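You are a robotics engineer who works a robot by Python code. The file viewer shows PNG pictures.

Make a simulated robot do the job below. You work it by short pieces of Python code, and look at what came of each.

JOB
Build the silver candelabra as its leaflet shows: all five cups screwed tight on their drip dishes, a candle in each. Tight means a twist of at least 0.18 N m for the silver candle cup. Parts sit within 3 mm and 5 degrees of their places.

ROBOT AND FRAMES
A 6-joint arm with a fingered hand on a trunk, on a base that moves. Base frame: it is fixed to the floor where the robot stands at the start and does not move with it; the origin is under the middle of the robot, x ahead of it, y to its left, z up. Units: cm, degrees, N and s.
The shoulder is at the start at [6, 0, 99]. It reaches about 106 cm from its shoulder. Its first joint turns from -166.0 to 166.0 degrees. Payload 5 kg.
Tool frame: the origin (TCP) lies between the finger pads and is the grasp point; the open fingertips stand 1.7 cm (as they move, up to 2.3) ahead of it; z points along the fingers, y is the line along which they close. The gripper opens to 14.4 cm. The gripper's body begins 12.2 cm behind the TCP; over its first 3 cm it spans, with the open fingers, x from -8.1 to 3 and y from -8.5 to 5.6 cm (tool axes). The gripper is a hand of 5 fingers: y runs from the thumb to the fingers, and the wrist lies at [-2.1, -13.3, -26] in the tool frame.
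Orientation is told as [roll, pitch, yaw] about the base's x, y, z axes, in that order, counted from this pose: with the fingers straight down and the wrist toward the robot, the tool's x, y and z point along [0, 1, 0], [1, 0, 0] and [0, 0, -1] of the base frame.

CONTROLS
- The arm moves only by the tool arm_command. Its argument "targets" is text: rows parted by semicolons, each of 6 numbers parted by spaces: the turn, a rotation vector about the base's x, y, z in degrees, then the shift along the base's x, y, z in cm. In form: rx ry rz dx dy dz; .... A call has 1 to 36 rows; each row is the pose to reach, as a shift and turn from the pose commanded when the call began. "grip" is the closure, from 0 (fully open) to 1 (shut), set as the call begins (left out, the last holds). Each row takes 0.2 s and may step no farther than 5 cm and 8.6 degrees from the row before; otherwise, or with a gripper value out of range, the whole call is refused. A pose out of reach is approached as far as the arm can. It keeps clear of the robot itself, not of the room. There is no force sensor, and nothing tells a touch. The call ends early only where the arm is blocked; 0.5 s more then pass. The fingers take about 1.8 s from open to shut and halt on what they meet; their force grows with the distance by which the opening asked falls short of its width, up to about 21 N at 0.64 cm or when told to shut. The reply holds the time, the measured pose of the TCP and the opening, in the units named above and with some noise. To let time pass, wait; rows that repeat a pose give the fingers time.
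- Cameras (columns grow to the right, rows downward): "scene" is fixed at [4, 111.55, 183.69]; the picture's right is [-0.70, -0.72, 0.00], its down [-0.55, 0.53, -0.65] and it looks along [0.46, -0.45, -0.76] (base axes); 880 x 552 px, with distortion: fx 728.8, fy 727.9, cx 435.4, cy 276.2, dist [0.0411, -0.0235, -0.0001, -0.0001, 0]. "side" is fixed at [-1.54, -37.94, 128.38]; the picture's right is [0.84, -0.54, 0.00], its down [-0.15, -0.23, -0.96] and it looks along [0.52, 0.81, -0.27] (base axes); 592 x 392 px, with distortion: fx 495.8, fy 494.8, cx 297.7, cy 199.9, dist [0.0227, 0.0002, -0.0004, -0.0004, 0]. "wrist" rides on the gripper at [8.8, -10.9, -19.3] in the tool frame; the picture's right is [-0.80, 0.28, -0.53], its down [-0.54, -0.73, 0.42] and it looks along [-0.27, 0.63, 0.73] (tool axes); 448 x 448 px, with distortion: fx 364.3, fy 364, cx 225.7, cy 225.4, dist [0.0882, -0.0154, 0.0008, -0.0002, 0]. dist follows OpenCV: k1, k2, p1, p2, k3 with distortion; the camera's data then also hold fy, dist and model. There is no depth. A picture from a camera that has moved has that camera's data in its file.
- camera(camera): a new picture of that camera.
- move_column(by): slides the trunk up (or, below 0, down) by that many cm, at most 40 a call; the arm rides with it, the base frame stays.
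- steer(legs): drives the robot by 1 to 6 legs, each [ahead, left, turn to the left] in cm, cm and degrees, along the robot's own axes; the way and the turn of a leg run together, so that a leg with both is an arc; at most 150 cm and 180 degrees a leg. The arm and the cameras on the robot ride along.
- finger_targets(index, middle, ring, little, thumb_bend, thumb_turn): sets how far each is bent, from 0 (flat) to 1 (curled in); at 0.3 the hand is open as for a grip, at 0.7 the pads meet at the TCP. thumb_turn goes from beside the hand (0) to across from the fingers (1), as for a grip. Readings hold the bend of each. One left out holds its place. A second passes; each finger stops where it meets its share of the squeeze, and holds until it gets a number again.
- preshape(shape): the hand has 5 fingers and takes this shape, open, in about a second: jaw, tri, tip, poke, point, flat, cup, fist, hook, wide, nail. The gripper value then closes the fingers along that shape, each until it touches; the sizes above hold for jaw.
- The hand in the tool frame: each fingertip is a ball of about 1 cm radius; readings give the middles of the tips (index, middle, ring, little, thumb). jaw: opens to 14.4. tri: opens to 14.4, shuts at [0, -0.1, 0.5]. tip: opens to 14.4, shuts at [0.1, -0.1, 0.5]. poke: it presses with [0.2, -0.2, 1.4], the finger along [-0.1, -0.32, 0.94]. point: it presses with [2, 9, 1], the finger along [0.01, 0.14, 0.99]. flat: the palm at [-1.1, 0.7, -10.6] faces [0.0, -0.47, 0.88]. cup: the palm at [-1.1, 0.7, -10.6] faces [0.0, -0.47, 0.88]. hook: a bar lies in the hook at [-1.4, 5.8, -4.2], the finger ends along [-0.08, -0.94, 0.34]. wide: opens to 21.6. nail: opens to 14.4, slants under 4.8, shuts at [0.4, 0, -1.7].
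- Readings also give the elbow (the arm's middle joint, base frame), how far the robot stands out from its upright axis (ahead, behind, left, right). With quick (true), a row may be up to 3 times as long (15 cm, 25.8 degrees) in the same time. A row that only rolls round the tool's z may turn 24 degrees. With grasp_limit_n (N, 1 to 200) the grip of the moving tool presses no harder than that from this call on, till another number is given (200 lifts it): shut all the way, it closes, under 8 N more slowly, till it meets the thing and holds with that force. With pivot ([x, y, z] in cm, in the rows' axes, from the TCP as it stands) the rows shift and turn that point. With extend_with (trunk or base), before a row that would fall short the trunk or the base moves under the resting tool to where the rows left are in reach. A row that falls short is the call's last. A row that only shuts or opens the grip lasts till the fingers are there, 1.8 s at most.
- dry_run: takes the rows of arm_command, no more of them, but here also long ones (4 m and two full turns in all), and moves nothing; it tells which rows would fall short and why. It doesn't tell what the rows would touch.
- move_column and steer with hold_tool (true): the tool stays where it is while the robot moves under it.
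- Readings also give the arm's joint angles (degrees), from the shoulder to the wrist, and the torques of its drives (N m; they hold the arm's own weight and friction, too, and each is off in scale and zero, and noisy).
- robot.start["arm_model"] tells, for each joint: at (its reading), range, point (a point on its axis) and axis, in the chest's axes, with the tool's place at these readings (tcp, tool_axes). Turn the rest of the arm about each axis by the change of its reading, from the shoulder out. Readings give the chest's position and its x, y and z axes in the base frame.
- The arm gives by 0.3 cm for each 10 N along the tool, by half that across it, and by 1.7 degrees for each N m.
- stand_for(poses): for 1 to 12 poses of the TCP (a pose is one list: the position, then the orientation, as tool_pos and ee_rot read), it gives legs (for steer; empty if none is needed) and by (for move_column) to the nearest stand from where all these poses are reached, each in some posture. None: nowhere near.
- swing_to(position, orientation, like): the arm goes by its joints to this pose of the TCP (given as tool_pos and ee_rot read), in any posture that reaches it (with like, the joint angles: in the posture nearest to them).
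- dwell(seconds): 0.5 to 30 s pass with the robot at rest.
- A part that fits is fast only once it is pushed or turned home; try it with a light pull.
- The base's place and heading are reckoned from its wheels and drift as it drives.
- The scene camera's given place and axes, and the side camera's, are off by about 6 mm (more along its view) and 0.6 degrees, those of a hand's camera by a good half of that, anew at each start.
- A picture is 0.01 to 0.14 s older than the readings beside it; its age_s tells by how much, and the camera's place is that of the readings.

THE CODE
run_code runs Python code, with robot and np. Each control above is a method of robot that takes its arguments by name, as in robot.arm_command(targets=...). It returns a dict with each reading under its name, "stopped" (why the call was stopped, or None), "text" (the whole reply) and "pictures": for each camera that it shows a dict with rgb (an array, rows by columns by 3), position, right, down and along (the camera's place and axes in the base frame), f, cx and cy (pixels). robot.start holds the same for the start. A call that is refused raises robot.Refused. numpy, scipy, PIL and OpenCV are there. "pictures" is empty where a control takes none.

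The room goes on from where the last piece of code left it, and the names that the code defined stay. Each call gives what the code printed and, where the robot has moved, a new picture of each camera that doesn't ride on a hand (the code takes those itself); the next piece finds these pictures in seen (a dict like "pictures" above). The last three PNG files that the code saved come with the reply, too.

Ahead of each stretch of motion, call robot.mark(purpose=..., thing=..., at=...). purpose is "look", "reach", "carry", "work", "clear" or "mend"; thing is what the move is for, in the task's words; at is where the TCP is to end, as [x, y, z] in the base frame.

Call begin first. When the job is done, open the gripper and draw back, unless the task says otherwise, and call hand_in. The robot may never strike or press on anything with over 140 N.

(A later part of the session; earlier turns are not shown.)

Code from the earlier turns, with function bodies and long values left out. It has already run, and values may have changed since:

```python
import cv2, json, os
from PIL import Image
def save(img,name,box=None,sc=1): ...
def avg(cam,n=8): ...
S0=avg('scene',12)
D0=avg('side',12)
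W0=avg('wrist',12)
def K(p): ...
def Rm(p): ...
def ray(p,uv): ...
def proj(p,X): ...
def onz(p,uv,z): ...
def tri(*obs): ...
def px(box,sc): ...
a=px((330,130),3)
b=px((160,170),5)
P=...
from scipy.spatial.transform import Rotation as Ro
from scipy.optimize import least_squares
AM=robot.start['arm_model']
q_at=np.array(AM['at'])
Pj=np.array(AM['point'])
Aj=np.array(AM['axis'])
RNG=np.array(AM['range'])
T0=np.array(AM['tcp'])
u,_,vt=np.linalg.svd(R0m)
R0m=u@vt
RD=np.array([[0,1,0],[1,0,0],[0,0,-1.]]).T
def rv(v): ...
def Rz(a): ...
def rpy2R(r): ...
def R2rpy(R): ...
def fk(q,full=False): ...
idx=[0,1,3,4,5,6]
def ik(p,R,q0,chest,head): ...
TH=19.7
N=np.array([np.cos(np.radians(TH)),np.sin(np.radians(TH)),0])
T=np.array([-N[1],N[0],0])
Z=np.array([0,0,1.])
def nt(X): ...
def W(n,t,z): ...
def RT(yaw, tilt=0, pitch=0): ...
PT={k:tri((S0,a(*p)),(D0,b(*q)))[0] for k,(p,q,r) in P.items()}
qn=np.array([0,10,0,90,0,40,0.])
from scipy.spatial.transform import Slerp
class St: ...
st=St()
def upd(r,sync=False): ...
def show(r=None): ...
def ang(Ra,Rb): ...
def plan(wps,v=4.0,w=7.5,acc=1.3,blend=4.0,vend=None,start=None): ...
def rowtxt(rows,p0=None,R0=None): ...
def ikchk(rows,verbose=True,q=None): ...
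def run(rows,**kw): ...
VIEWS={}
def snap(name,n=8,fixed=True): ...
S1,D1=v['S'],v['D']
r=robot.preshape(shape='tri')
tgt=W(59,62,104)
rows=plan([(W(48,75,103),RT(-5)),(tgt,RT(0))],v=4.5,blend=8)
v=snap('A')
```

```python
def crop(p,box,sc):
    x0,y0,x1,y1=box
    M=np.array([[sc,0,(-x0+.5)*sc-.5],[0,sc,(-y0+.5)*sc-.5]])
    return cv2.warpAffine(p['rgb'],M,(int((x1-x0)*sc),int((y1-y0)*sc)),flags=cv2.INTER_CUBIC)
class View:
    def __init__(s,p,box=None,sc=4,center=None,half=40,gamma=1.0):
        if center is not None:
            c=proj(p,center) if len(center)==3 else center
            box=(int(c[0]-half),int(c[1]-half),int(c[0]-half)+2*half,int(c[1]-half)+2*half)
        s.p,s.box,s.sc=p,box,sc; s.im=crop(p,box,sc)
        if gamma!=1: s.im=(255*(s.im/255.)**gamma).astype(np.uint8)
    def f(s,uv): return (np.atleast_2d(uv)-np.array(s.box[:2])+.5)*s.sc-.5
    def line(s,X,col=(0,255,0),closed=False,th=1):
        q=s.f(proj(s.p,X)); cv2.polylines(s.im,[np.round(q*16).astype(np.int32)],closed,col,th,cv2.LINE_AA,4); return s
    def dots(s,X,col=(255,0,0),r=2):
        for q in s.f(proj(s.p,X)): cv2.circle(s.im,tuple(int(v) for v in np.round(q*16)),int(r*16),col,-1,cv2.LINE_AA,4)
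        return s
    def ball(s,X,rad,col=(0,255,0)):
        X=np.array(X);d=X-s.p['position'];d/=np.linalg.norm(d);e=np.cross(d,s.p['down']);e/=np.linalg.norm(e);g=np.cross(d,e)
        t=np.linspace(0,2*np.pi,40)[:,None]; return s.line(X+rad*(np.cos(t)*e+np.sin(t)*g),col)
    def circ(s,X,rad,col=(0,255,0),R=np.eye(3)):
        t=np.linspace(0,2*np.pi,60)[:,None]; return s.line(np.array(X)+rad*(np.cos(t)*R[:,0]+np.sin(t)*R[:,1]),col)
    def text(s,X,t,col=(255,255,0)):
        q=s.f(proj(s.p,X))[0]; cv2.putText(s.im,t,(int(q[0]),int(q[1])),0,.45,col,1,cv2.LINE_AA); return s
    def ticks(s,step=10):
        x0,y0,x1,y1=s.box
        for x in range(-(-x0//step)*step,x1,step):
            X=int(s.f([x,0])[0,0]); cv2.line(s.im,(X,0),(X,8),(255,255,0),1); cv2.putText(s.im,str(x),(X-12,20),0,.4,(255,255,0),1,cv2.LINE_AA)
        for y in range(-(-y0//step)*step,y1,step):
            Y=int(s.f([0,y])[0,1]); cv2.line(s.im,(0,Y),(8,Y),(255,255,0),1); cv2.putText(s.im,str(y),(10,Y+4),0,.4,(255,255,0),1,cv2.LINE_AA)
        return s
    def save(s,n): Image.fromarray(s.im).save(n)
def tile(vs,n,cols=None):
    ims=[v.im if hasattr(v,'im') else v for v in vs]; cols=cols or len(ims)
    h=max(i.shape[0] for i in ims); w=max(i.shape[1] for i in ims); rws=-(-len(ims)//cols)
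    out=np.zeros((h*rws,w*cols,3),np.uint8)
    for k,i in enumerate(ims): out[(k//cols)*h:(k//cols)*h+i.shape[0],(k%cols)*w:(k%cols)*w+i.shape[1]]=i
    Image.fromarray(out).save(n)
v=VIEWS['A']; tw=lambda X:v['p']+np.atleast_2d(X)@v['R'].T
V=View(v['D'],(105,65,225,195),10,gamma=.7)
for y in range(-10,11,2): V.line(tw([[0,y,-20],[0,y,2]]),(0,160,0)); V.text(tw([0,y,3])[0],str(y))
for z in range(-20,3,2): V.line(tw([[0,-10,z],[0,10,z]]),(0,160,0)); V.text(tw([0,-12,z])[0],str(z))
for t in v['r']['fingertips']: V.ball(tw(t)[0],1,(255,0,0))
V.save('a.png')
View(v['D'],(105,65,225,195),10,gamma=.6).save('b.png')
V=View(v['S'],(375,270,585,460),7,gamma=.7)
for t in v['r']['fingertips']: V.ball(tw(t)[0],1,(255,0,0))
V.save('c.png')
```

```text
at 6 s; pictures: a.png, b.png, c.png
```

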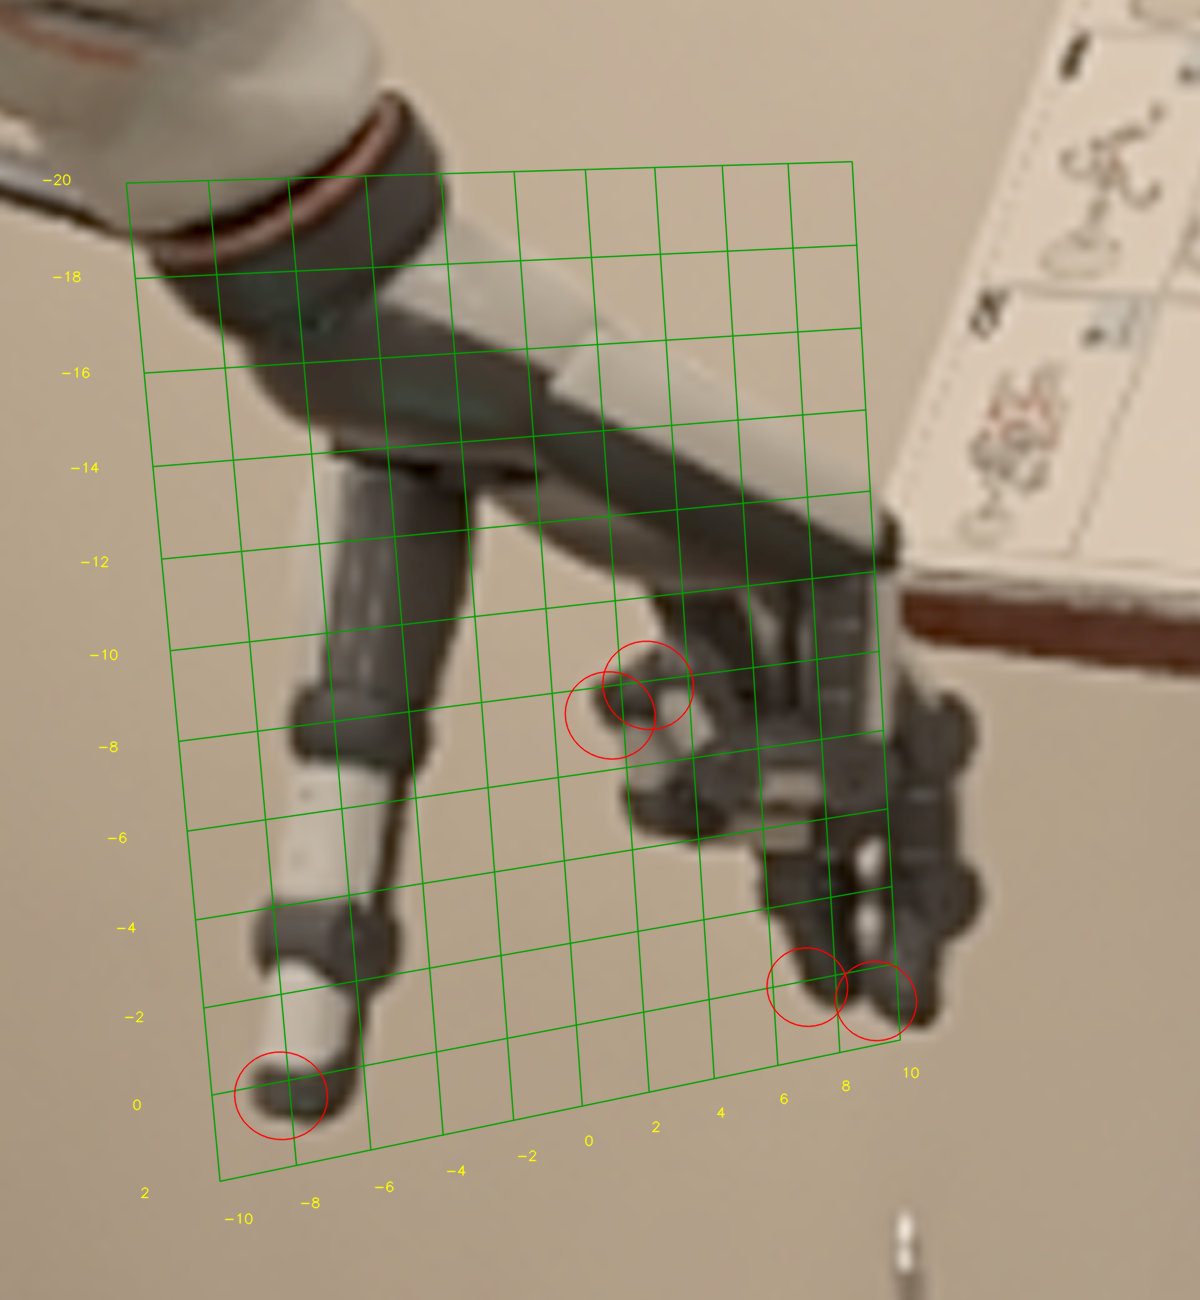

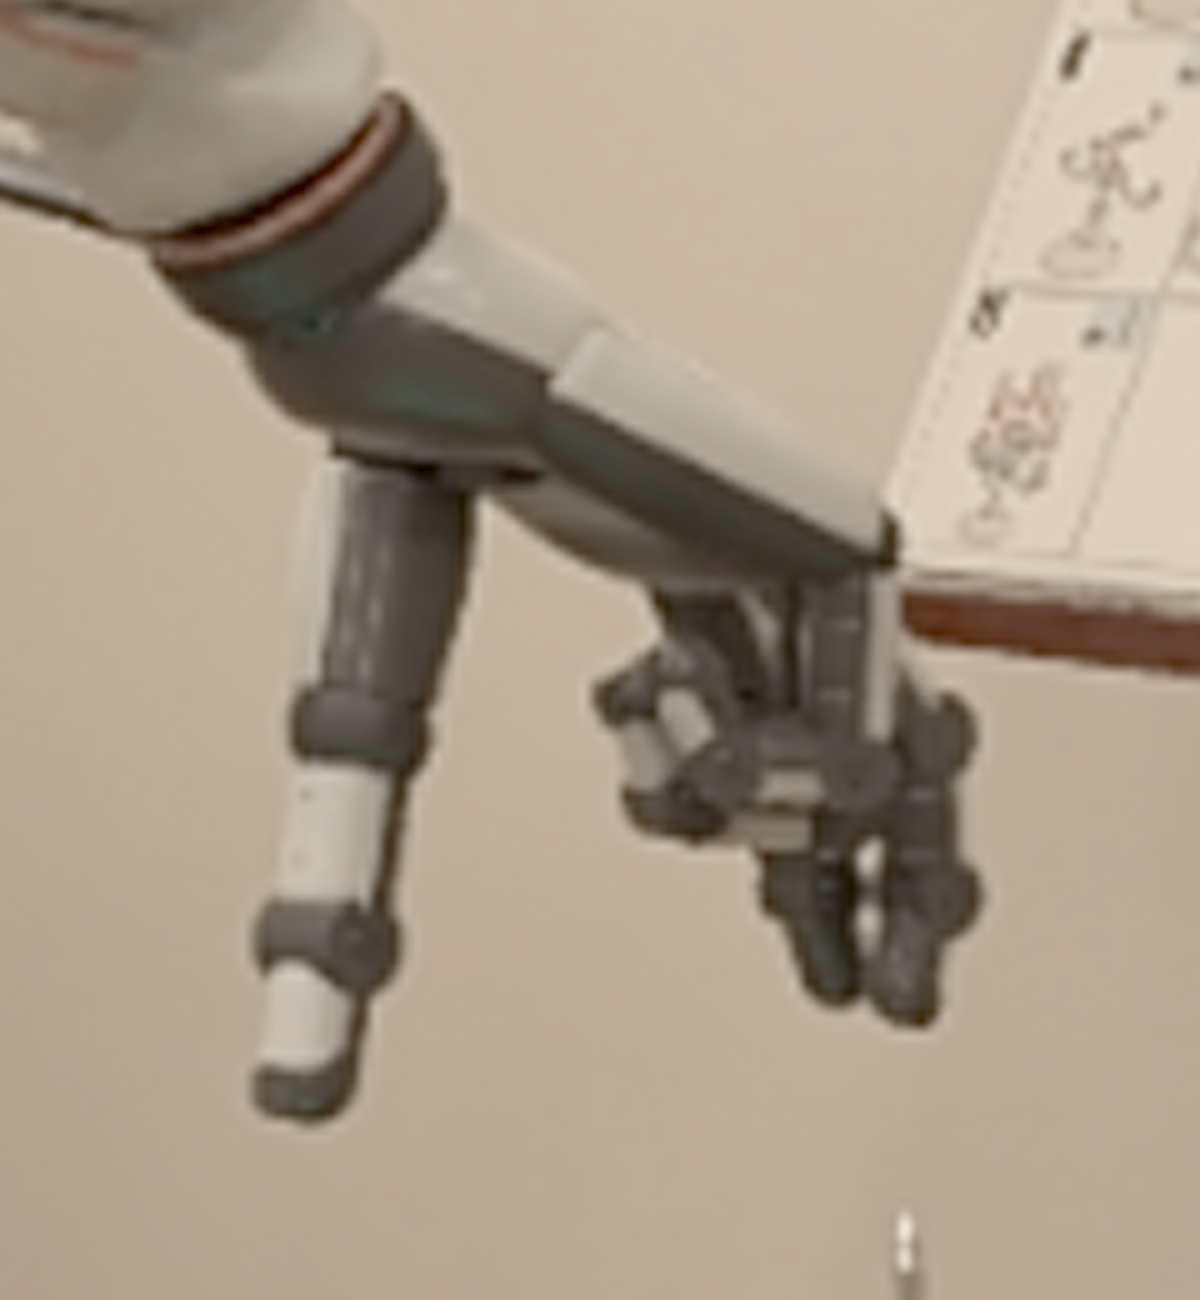

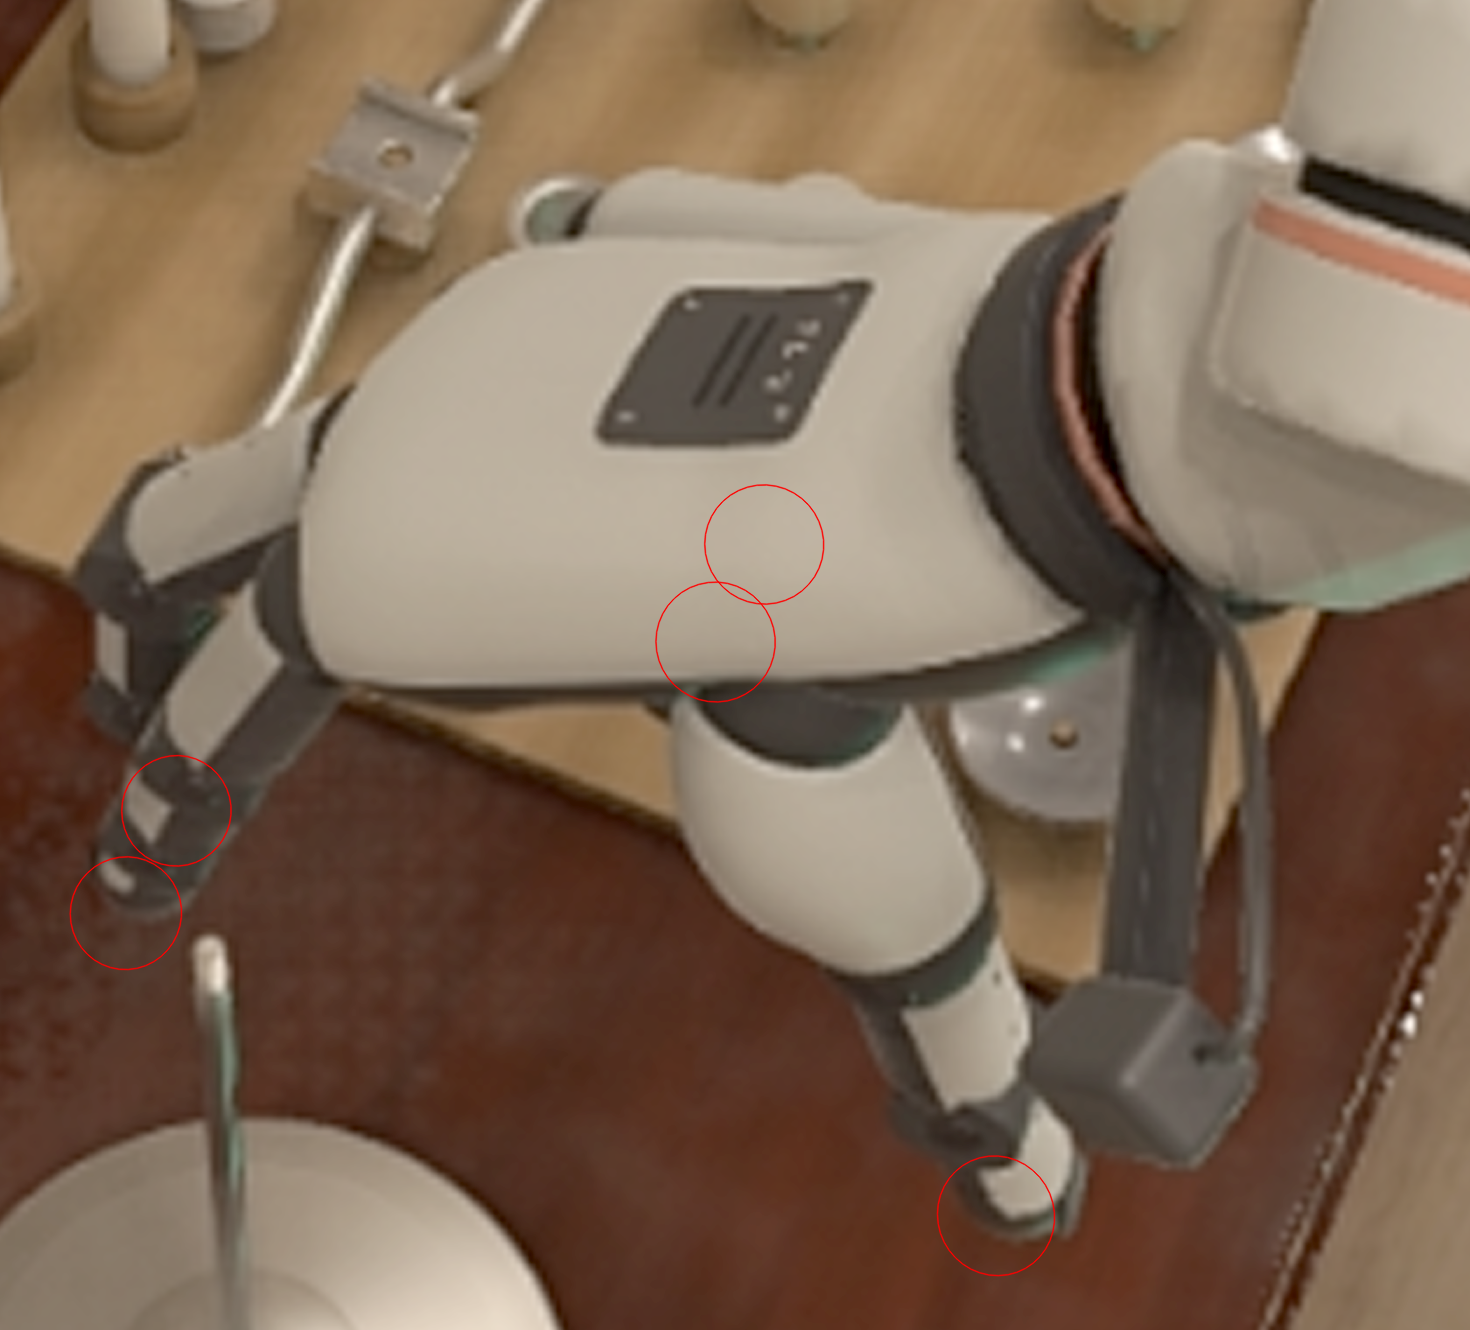

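```python
tgt=W(64,31,95)
rows=plan([(W(60,48,103),RT(0,5)),(tgt,RT(0,18))],v=4.5,blend=8)
ikchk(rows)
robot.mark(purpose='reach',thing='silver vase piece of the stem',at=list(tgt))
run(rows,grip=0.55)
v=snap('B'); save(v['W']['rgb'],'a.png',None,3)
```

```text
rows 11 qmin [-55.3  -18.98   0.   112.   -42.5   42.5  -60.16] qmax [  4.53  -3.87   0.   124.68  32.54  58.5   32.2 ] maxstep 15.7 err 0.01
t 9.8 stopped None ntz [64.05 30.97 95.01] err [ 0.05 -0.03  0.01] rot err [ 0.1  0.2 -0.1] open 6.49 bend [0.52, 0.52, 0.95, 0.96, 0.52, 1.0]
  tips [[1.19, 4.2, 0.51], [-1.4, 4.24, 0.5], [-3.53, -1.1, -7.92], [-5.15, -1.24, -8.77], [-0.03, -4.43, 0.31]]
  q [4.8, -3.7, 0.0, 121.2, 32.5, 48.8, -60.3] tau [0.89, -16.68, -0.17, -19.23, 1.71, 0.36, 0.19]
at 10 s; pictures: scene, side, a.png
```

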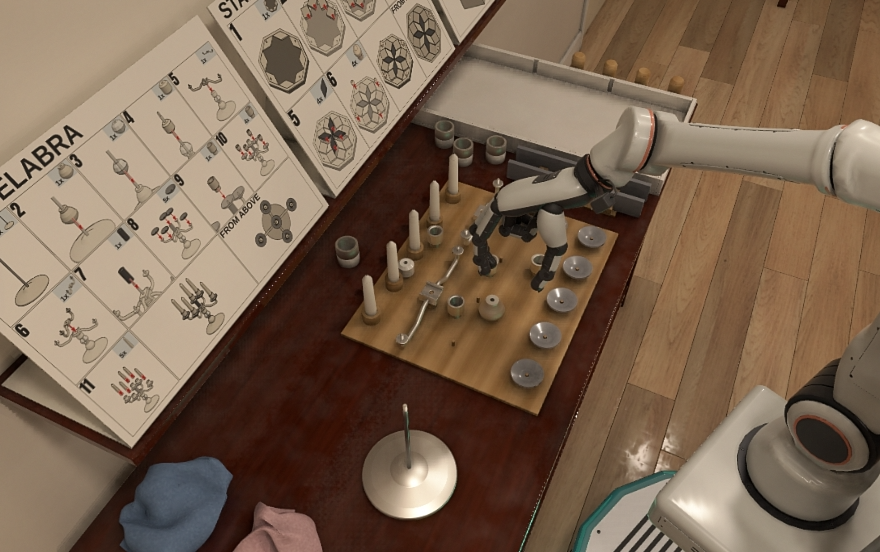

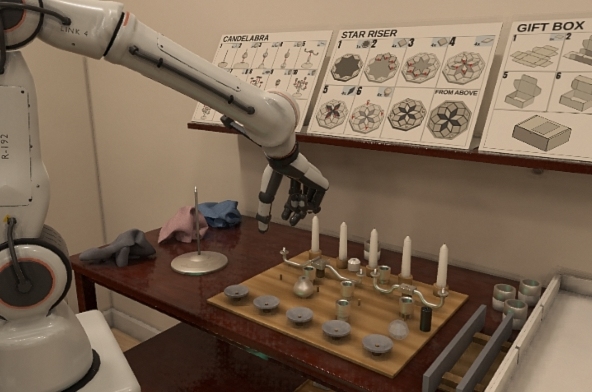

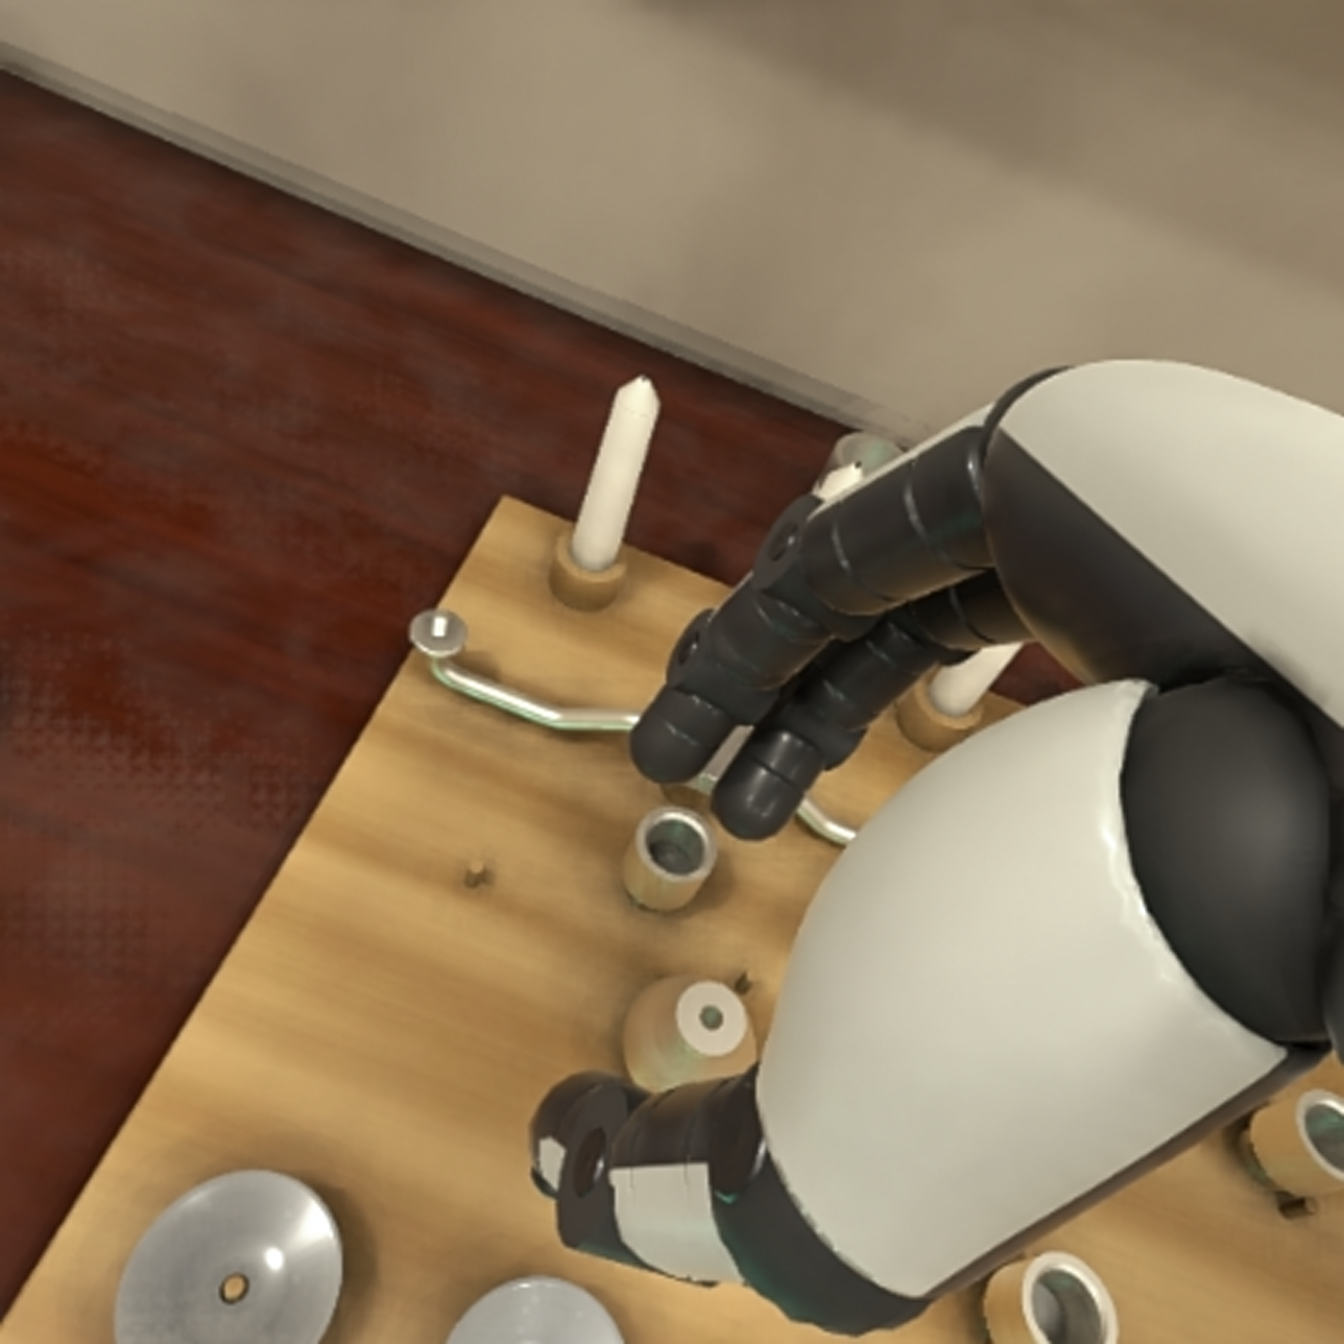

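```python
for k,v in VIEWS.items():
    w=v['W']; print(k,(w['position']-v['p'])@v['R'], (Rm(w)@v['R']).ravel()*100)
def sheet(p,names,half=14,sc=12,cols=5,gamma=1,PTS=None):
    PTS=PTS or PT; vs=[]
    for k in names:
        V=View(p,center=PTS[k],half=half,sc=sc,gamma=gamma).ticks(5); V.dots(PTS[k],(255,0,0),2); cv2.putText(V.im,k,(half*sc,2*half*sc-8),0,.6,(0,255,255),2); vs.append(V)
    return vs
tile(sheet(VIEWS['B']['W'],['c1','k1','La','peg1','cupA','vase','d1','cupC','cupD','peg2'],16,10),'a.png',5)
tile(sheet(VIEWS['A']['W'],['rodtop','rodbot','c1','vase','cupB'],16,10)+sheet(VIEWS['drv']['W'],['rodtop','c1','k1','k2','k3'],16,10),'b.png',5)
tile(sheet(W0,['rodbot','c1','c2','d1','d2','k3','k4','k5','vase','collar','cupA','cupB','cupE','La','peg1'],16,10),'c.png',5)
```

```text
start [  8.81 -11.   -19.14] [-79.44  28.3  -53.75 -54.35 -72.6   42.12 -27.1   62.68  73.05]
drv [  8.73 -10.89 -19.22] [-79.73  28.44 -53.25 -54.25 -72.44  42.54 -26.48  62.8   73.17]
A [  8.68 -10.8  -19.14] [-79.8   28.17 -53.28 -54.02 -72.64  42.5  -26.73  62.69  73.18]
B [  8.58 -10.93 -19.27] [-79.62  28.37 -53.44 -54.25 -72.58  42.3  -26.79  62.67  73.18]
at 10 s; pictures: a.png, b.png, c.png
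```

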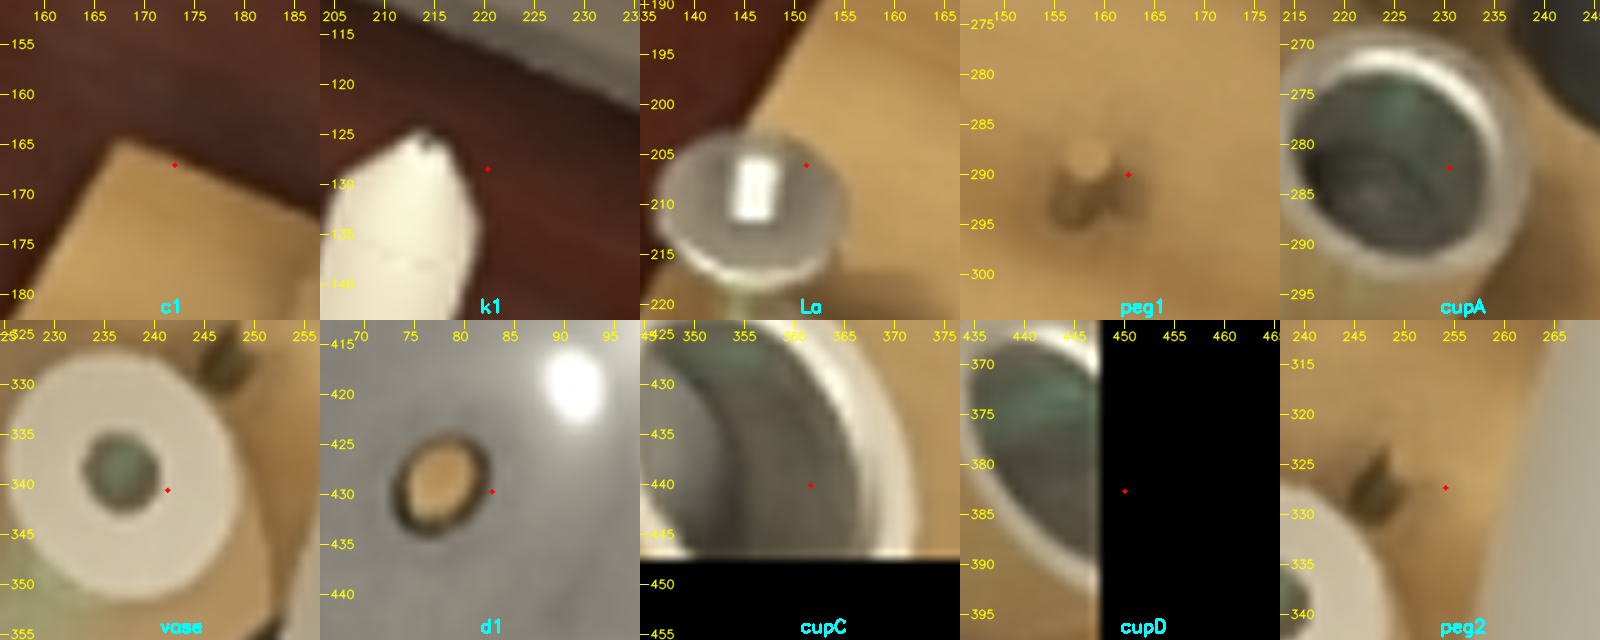

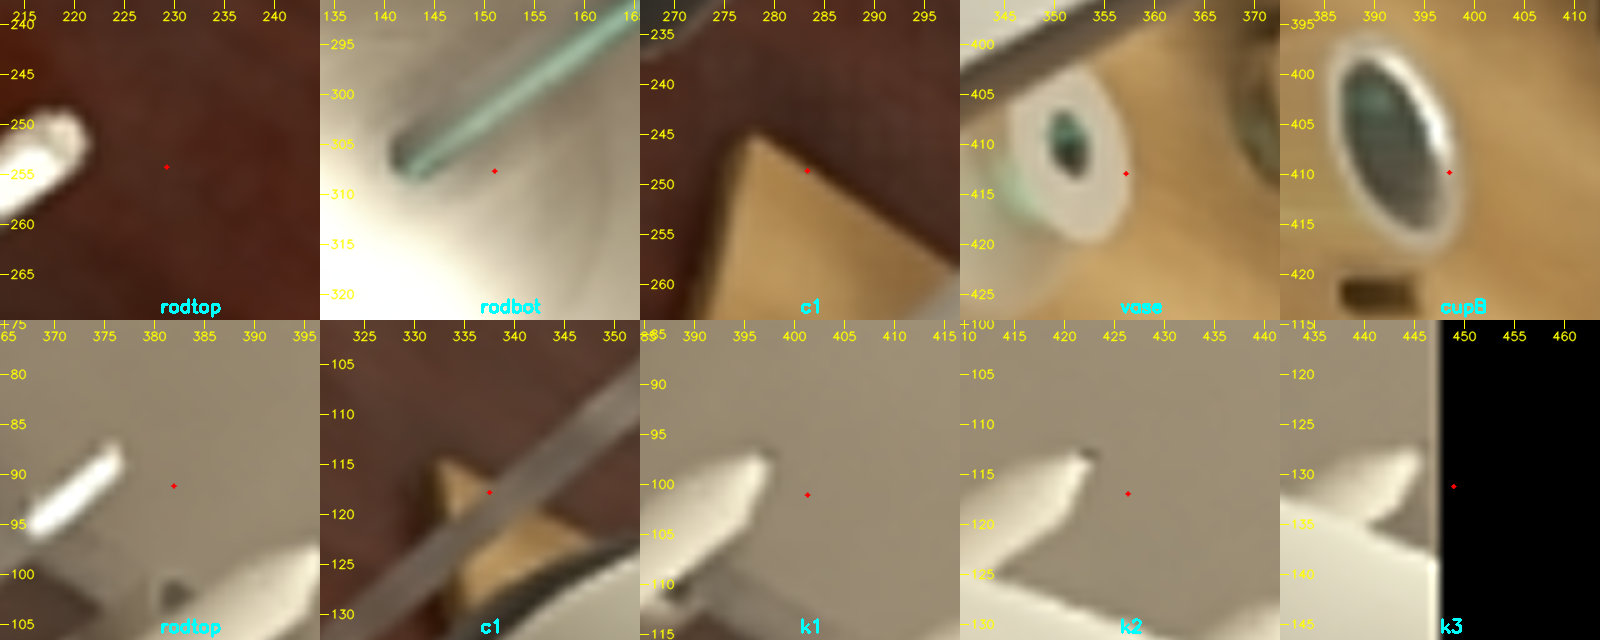

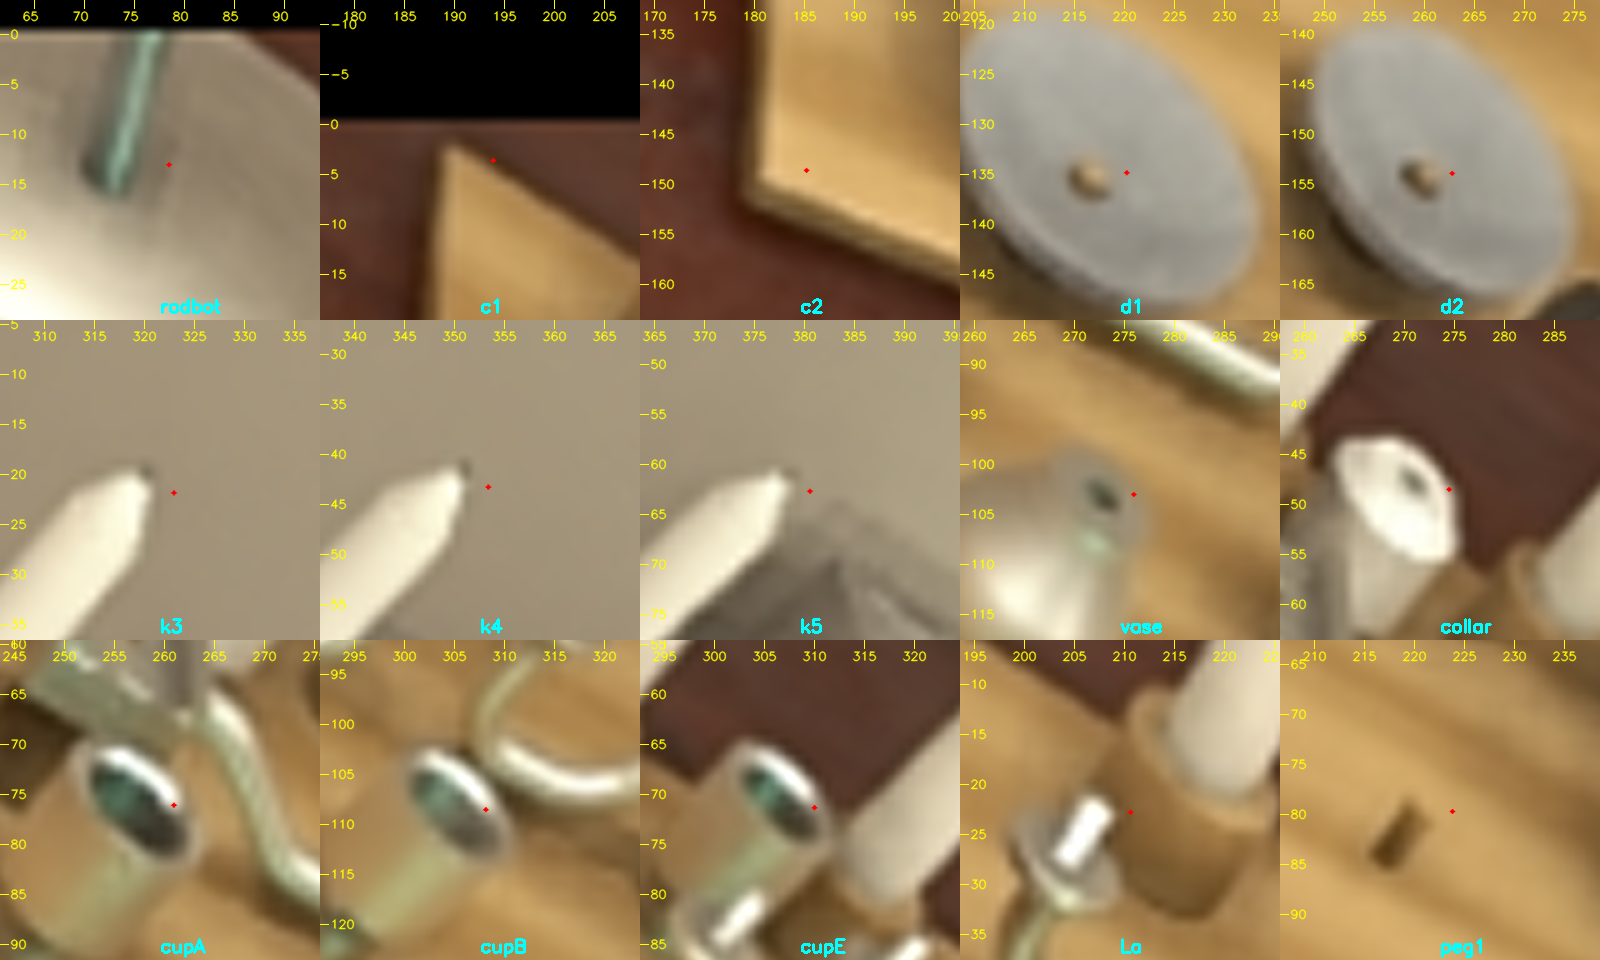

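```python
nm=['rodtop','rodbot','c1','c2','c3','c4','d1','d2','d3','d4','d5','vase','collar','cupA','cupB','cupC','cupD','cupE','La','Lb','Sa','Sb','Lhub','Shub','sleeve','k1','k2','k3','k4','k5']
tile(sheet(S1,nm,12,11),'a.png',6)
tile(sheet(D1,nm,10,13),'b.png',6)
```

```text
at 10 s; pictures: a.png, b.png
```

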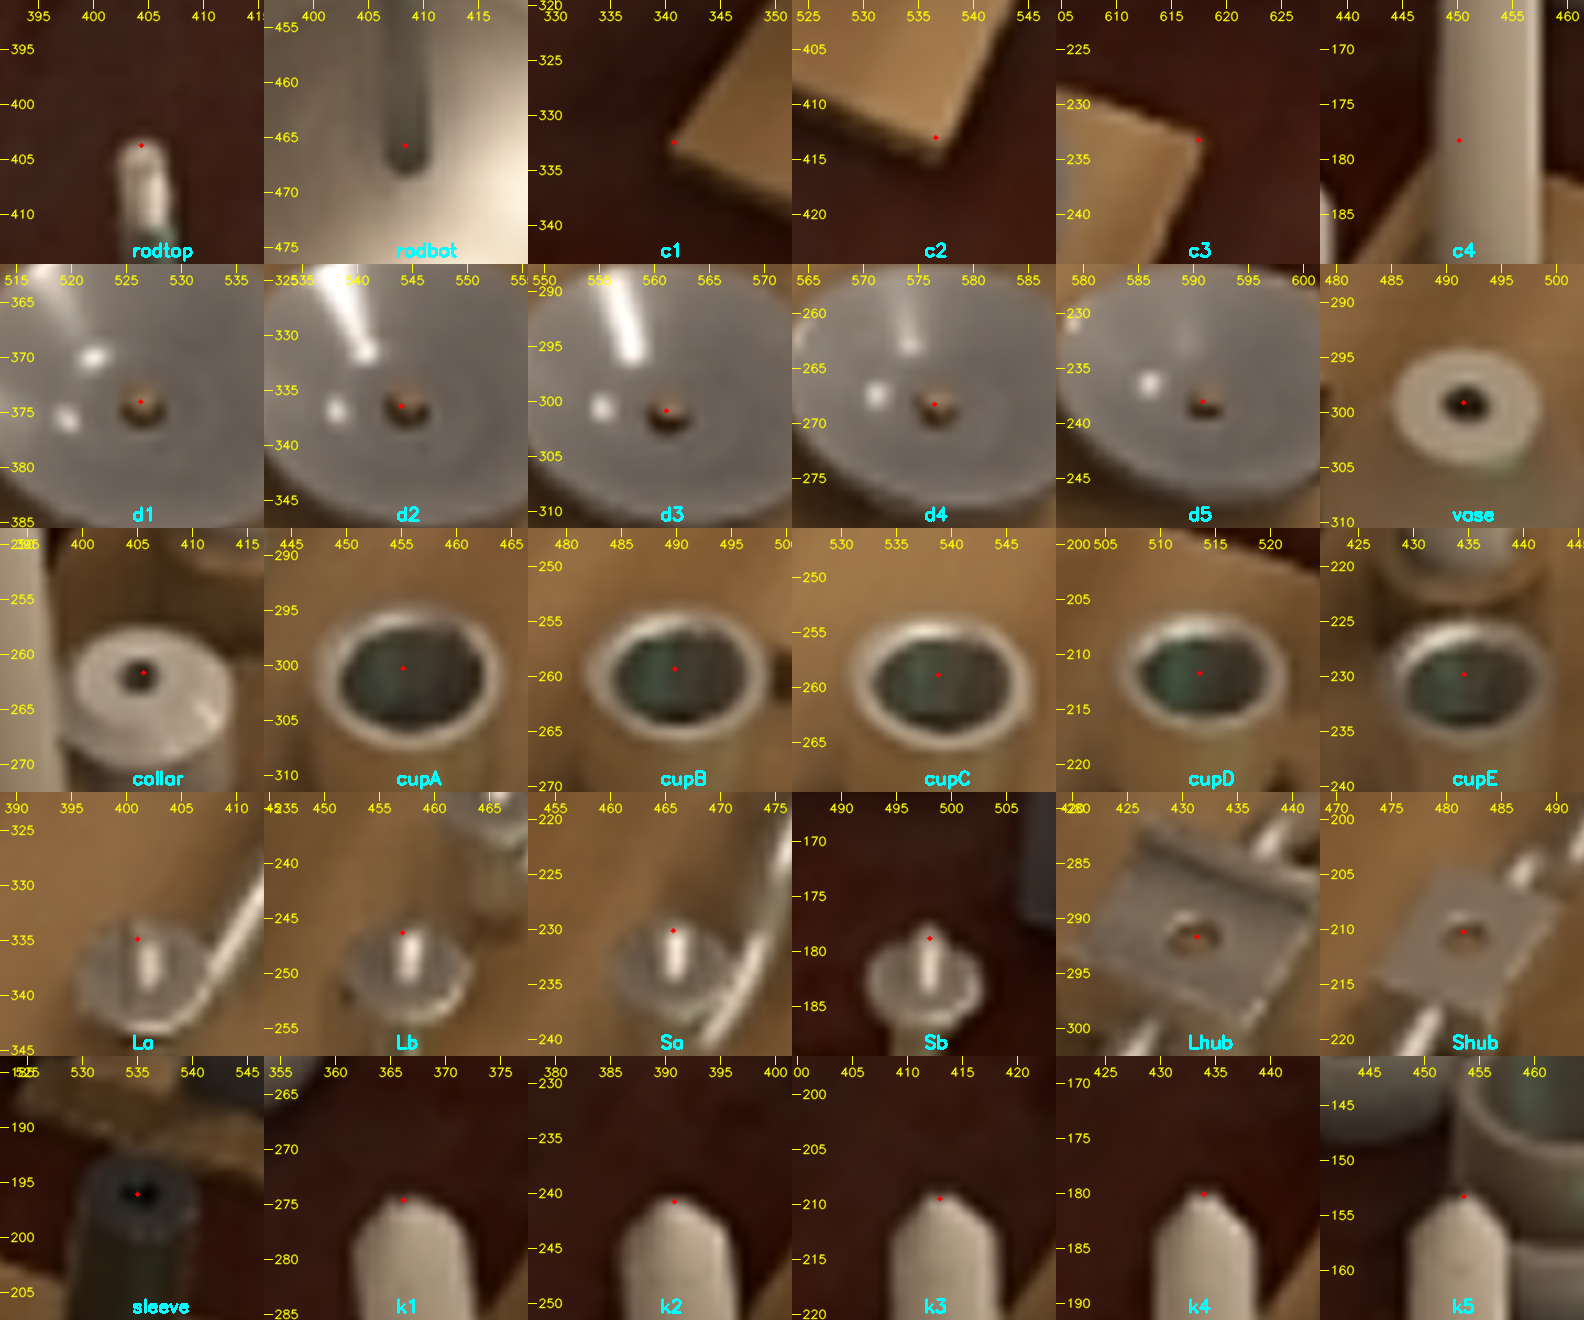

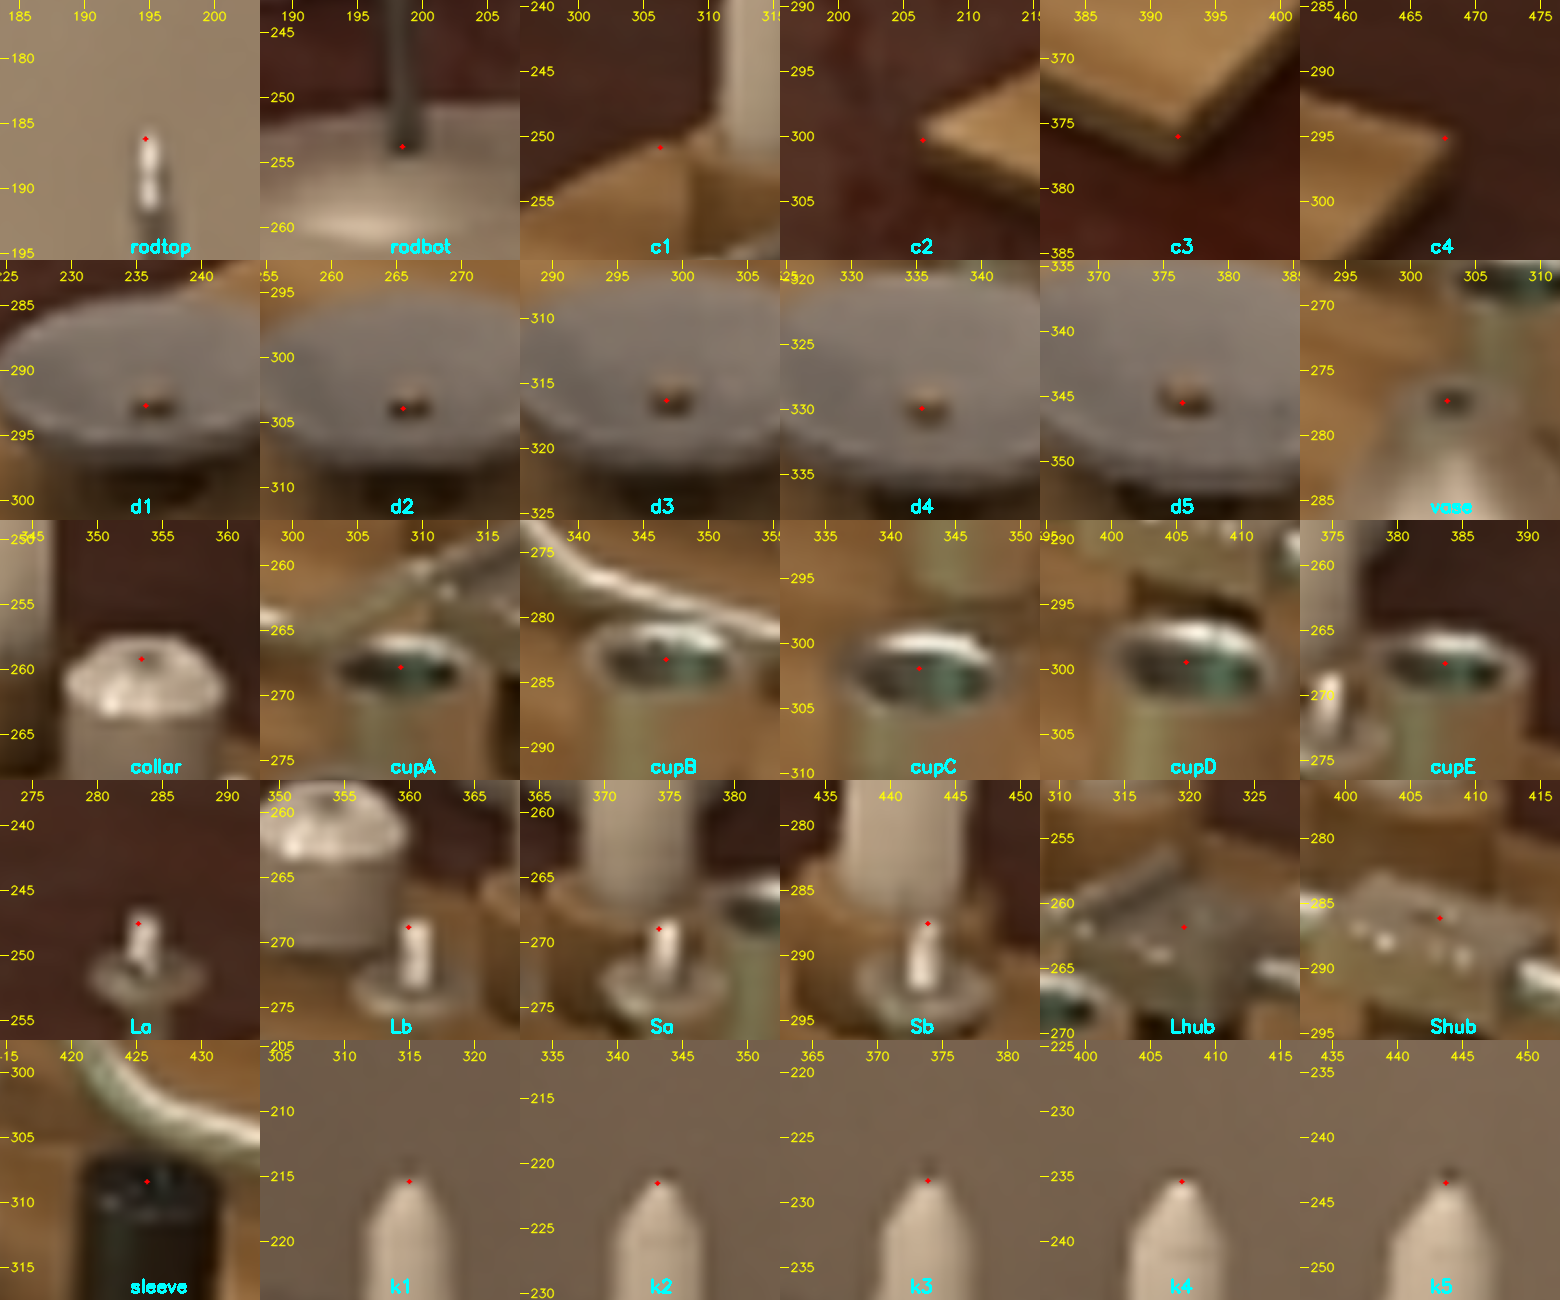

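```python
def fromsheet(p,names,half,sc,cols,d,PTS=None,off=0):
    PTS=PTS or PT; out={}; w=2*half*sc
    for k,(X,Y) in d.items():
        i=names.index(k)+off; c=proj(p,PTS[k]); x0,y0=int(c[0]-half),int(c[1]-half)
        out[k]=np.array([x0+(X-(i%cols)*w+.5)/sc-.5,y0+(Y-(i//cols)*w+.5)/sc-.5])
    return out
OBS=[] # (view,cam,name,uv,sigma)
def add(view,cam,d,s):
    for k,uv in d.items(): OBS.append((view,cam,k,np.array(uv,float),s))
add('drv','S',fromsheet(S1,nm,12,11,6,dict(rodtop=(142,154),rodbot=(406,158),c1=(667,150),c2=(938,147),c3=(1205,141),d1=(142,409),d2=(407,408),d3=(668,414),d4=(936,409),d5=(1205,404),vase=(1466,404),collar=(138,677),cupA=(412,678),cupB=(678,676),cupC=(941,682),cupD=(1204,677),cupE=(1470,684),sleeve=(139,1194))),.3)
add('drv','D',fromsheet(D1,nm,10,13,6,dict(rodtop=(149,130),rodbot=(406,149),c2=(914,128),c3=(1175,133),d1=(153,407),d2=(408,408),d3=(670,404),d4=(927,411),d5=(1184,403),vase=(1451,401),collar=(147,660),cupA=(398,670),cupB=(665,663),cupC=(926,676),cupD=(1191,667),cupE=(1445,666),sleeve=(150,1182))),.3)
add('B','W',fromsheet(VIEWS['B']['W'],['c1','k1','La','peg1','cupA','vase','d1'],16,10,5,dict(c1=(116,138),cupA=(1393,172),vase=(121,472),d1=(440,486))),.4)
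add('A','W',fromsheet(VIEWS['A']['W'],['rodtop','rodbot','c1','vase','cupB'],16,10,5,dict(rodtop=(68,133),rodbot=(412,157),c1=(752,132),vase=(1069,146),cupB=(1392,145))),.4)
add('drv','W',fromsheet(VIEWS['drv']['W'],['rodtop','c1'],16,10,5,dict(rodtop=(118,450),c1=(438,456)),off=5),.5)
add('start','W',fromsheet(W0,['rodbot','c1','c2','d1','d2','k3','k4','k5','vase','collar','cupA','cupB','cupE'],16,10,5,dict(rodbot=(107,172),c1=(445,143),c2=(758,177),d1=(1090,181),d2=(1420,179),vase=(1104,496),collar=(1414,481),cupA=(138,808),cupB=(455,806),cupE=(781,796))),.4)
def nominal_he():
    c=np.mean([(v['W']['position']-v['p'])@v['R'] for v in VIEWS.values()],0)
    M=np.mean([Rm(v['W'])@v['R'] for v in VIEWS.values()],0); u,_,vt=np.linalg.svd(M); return c,u@vt
HEc,HEM=nominal_he()
def toolpose(w):
    u,_,vt=np.linalg.svd(Rm(w)); R=(u@vt).T@HEM; return w['position']-R@HEc,R
def setcam(p,pos,M):
    q=dict(p); q['position']=pos; q['right'],q['down'],q['along']=M; return q
def corr(p,cam,x,start=False):
    if cam in'SD':
        o=0 if cam=='S' else 6; u,_,vt=np.linalg.svd(Rm(p))
        return setcam(p,p['position']+x[o:o+3],(u@vt)@rv(x[o+3:o+6]).T)
    tp,R=toolpose(p)
    if start:
        Q=Rz(x[20]); tp=Q@tp+np.r_[x[18:20],0]; R=Q@R
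    return setcam(p,tp+R@(HEc+x[12:15]),HEM@rv(x[15:18]).T@R.T)
SAME=[['c1','c2','c3'],['d1','d2','d3','d4','d5'],['cupA','cupB','cupC','cupD','cupE']]
TOBS=[] # (view,cam,tool point,uv,sigma)
def ba(verbose=True):
    global CAL,LM
    names=sorted({o[2] for o in OBS}); 
    x0=np.r_[np.zeros(21),np.concatenate([LM[k] if k in LM else PT[k] for k in names])]
    sig=np.r_[[.5]*3,[.5]*3,[.5]*3,[.5]*3,[.25]*3,[.3]*3,.6,.6,.5]
    def res(x,det=False):
        L=dict(zip(names,x[21:].reshape(-1,3))); cams={}; r=[]
        for vw,cam,k,uv,s in OBS:
            if (vw,cam) not in cams: cams[vw,cam]=corr(VIEWS[vw][cam],cam,x,vw=='start')
            r.append((proj(cams[vw,cam],L[k])-uv)/s)
        for vw,cam,X,uv,s in TOBS:
            if (vw,cam) not in cams: cams[vw,cam]=corr(VIEWS[vw][cam],cam,x,vw=='start')
            tp,R=toolpose(VIEWS[vw]['W']); r.append((proj(cams[vw,cam],tp+R@np.array(X))-uv)/s)
        if det: return r
        r.append(x[:21]/sig)
        for g in SAME: z=np.array([L[k][2] for k in g]); r.append((z-z.mean())/.02)
        r.append((L['rodtop']-L['rodbot'])[:2]/.02)
        return np.concatenate(r)
    s=least_squares(res,x0,loss='soft_l1',f_scale=1.5); x=s.x
    CAL=x[:21]; LM.update(dict(zip(names,x[21:].reshape(-1,3))))
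    cov=np.linalg.inv(s.jac.T@s.jac); sd=np.sqrt(np.diag(cov))
    if verbose:
        print('cost',s.cost,'n',len(s.fun)-len(x)); print('cal',CAL); print('sd ',sd[:21])
        for i,k in enumerate(names): print(k,nt(LM[k]),sd[21+3*i:24+3*i])
        for o,r in zip(OBS+TOBS,res(x,True)):
            if np.abs(r).max()>1.6: print('  out',o[:3],r*o[4])
LM={}
ba()
def C(v,cam): return corr((VIEWS[v] if isinstance(v,str) else v)[cam],cam,CAL)
vs=[]
for k in['A','B']:
    v=VIEWS[k]; tp,R=toolpose(v['W']); print(k,tp-v['pc'],Ro.from_matrix(R@v['Rc'].T).as_rotvec(degrees=True))
    for cam,h,sc in(('W',64,4),('S',32,8),('D',32,8)):
        tips=tp+np.array(v['r']['fingertips'])@R.T
        V=View(C(v,cam),center=tips[0]*.7+tips[4]*.3 if cam=='D' or k=='B' else tips[0],half=h if not(k=='B' and cam!='D') else int(h*1.5),sc=sc if not(k=='B' and cam!='D') else sc/1.5,gamma=.7)
        for t in tips[[0,1,4]]: V.ball(t,.9,(255,0,0))
        vs.append(V)
tile(vs,'a.png',3)
```

```text
cost 13.695102253253737 n 73
cal [-0.3   0.12  0.3   0.15  0.07  0.25  0.02 -0.74 -0.32 -0.07 -0.01  0.24 -0.53  0.28  0.26  0.13  0.02  0.19  0.05  0.35  0.02]
sd  [0.27 0.26 0.37 0.11 0.12 0.11 0.33 0.37 0.34 0.12 0.14 0.13 0.21 0.22 0.23 0.07 0.08 0.09 0.15 0.14 0.12]
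c1 [90.82 42.44 76.59] [0.21 0.27 0.17]
c2 [52.97 42.14 76.59] [0.21 0.24 0.17]
c3 [53.23 -3.81 76.59] [0.24 0.28 0.17]
collar [86.93 24.42 79.65] [0.24 0.27 0.19]
cupA [73.93 29.23 80.4 ] [0.22 0.25 0.18]
cupB [72.36 17.4  80.41] [0.23 0.26 0.18]
cupC [64.15 13.18 80.4 ] [0.23 0.27 0.17]
cupD [73.25  3.49 80.4 ] [0.25 0.28 0.18]
cupE [85.19 15.12 80.41] [0.24 0.27 0.18]
d1 [57.14 36.74 78.23] [0.2  0.24 0.17]
d2 [57.18 28.   78.23] [0.21 0.25 0.17]
d3 [57.25 19.12 78.23] [0.22 0.26 0.17]
d4 [57.36 10.33 78.23] [0.23 0.27 0.17]
d5 [57.43  1.51 78.24] [0.24 0.27 0.17]
rodbot [67.26 60.62 78.44] [0.2  0.24 0.18]
rodtop [67.26 60.63 97.33] [0.2  0.24 0.2 ]
sleeve [70.88 -1.88 81.18] [0.25 0.28 0.18]
vase [68.21 26.35 80.88] [0.22 0.25 0.17]
A [ 0.11  0.17 -0.14] [ 0.14  0.24 -0.09]
B [ 0.07 -0.16  0.04] [-0.    0.24 -0.08]
at 10 s; pictures: a.png
```

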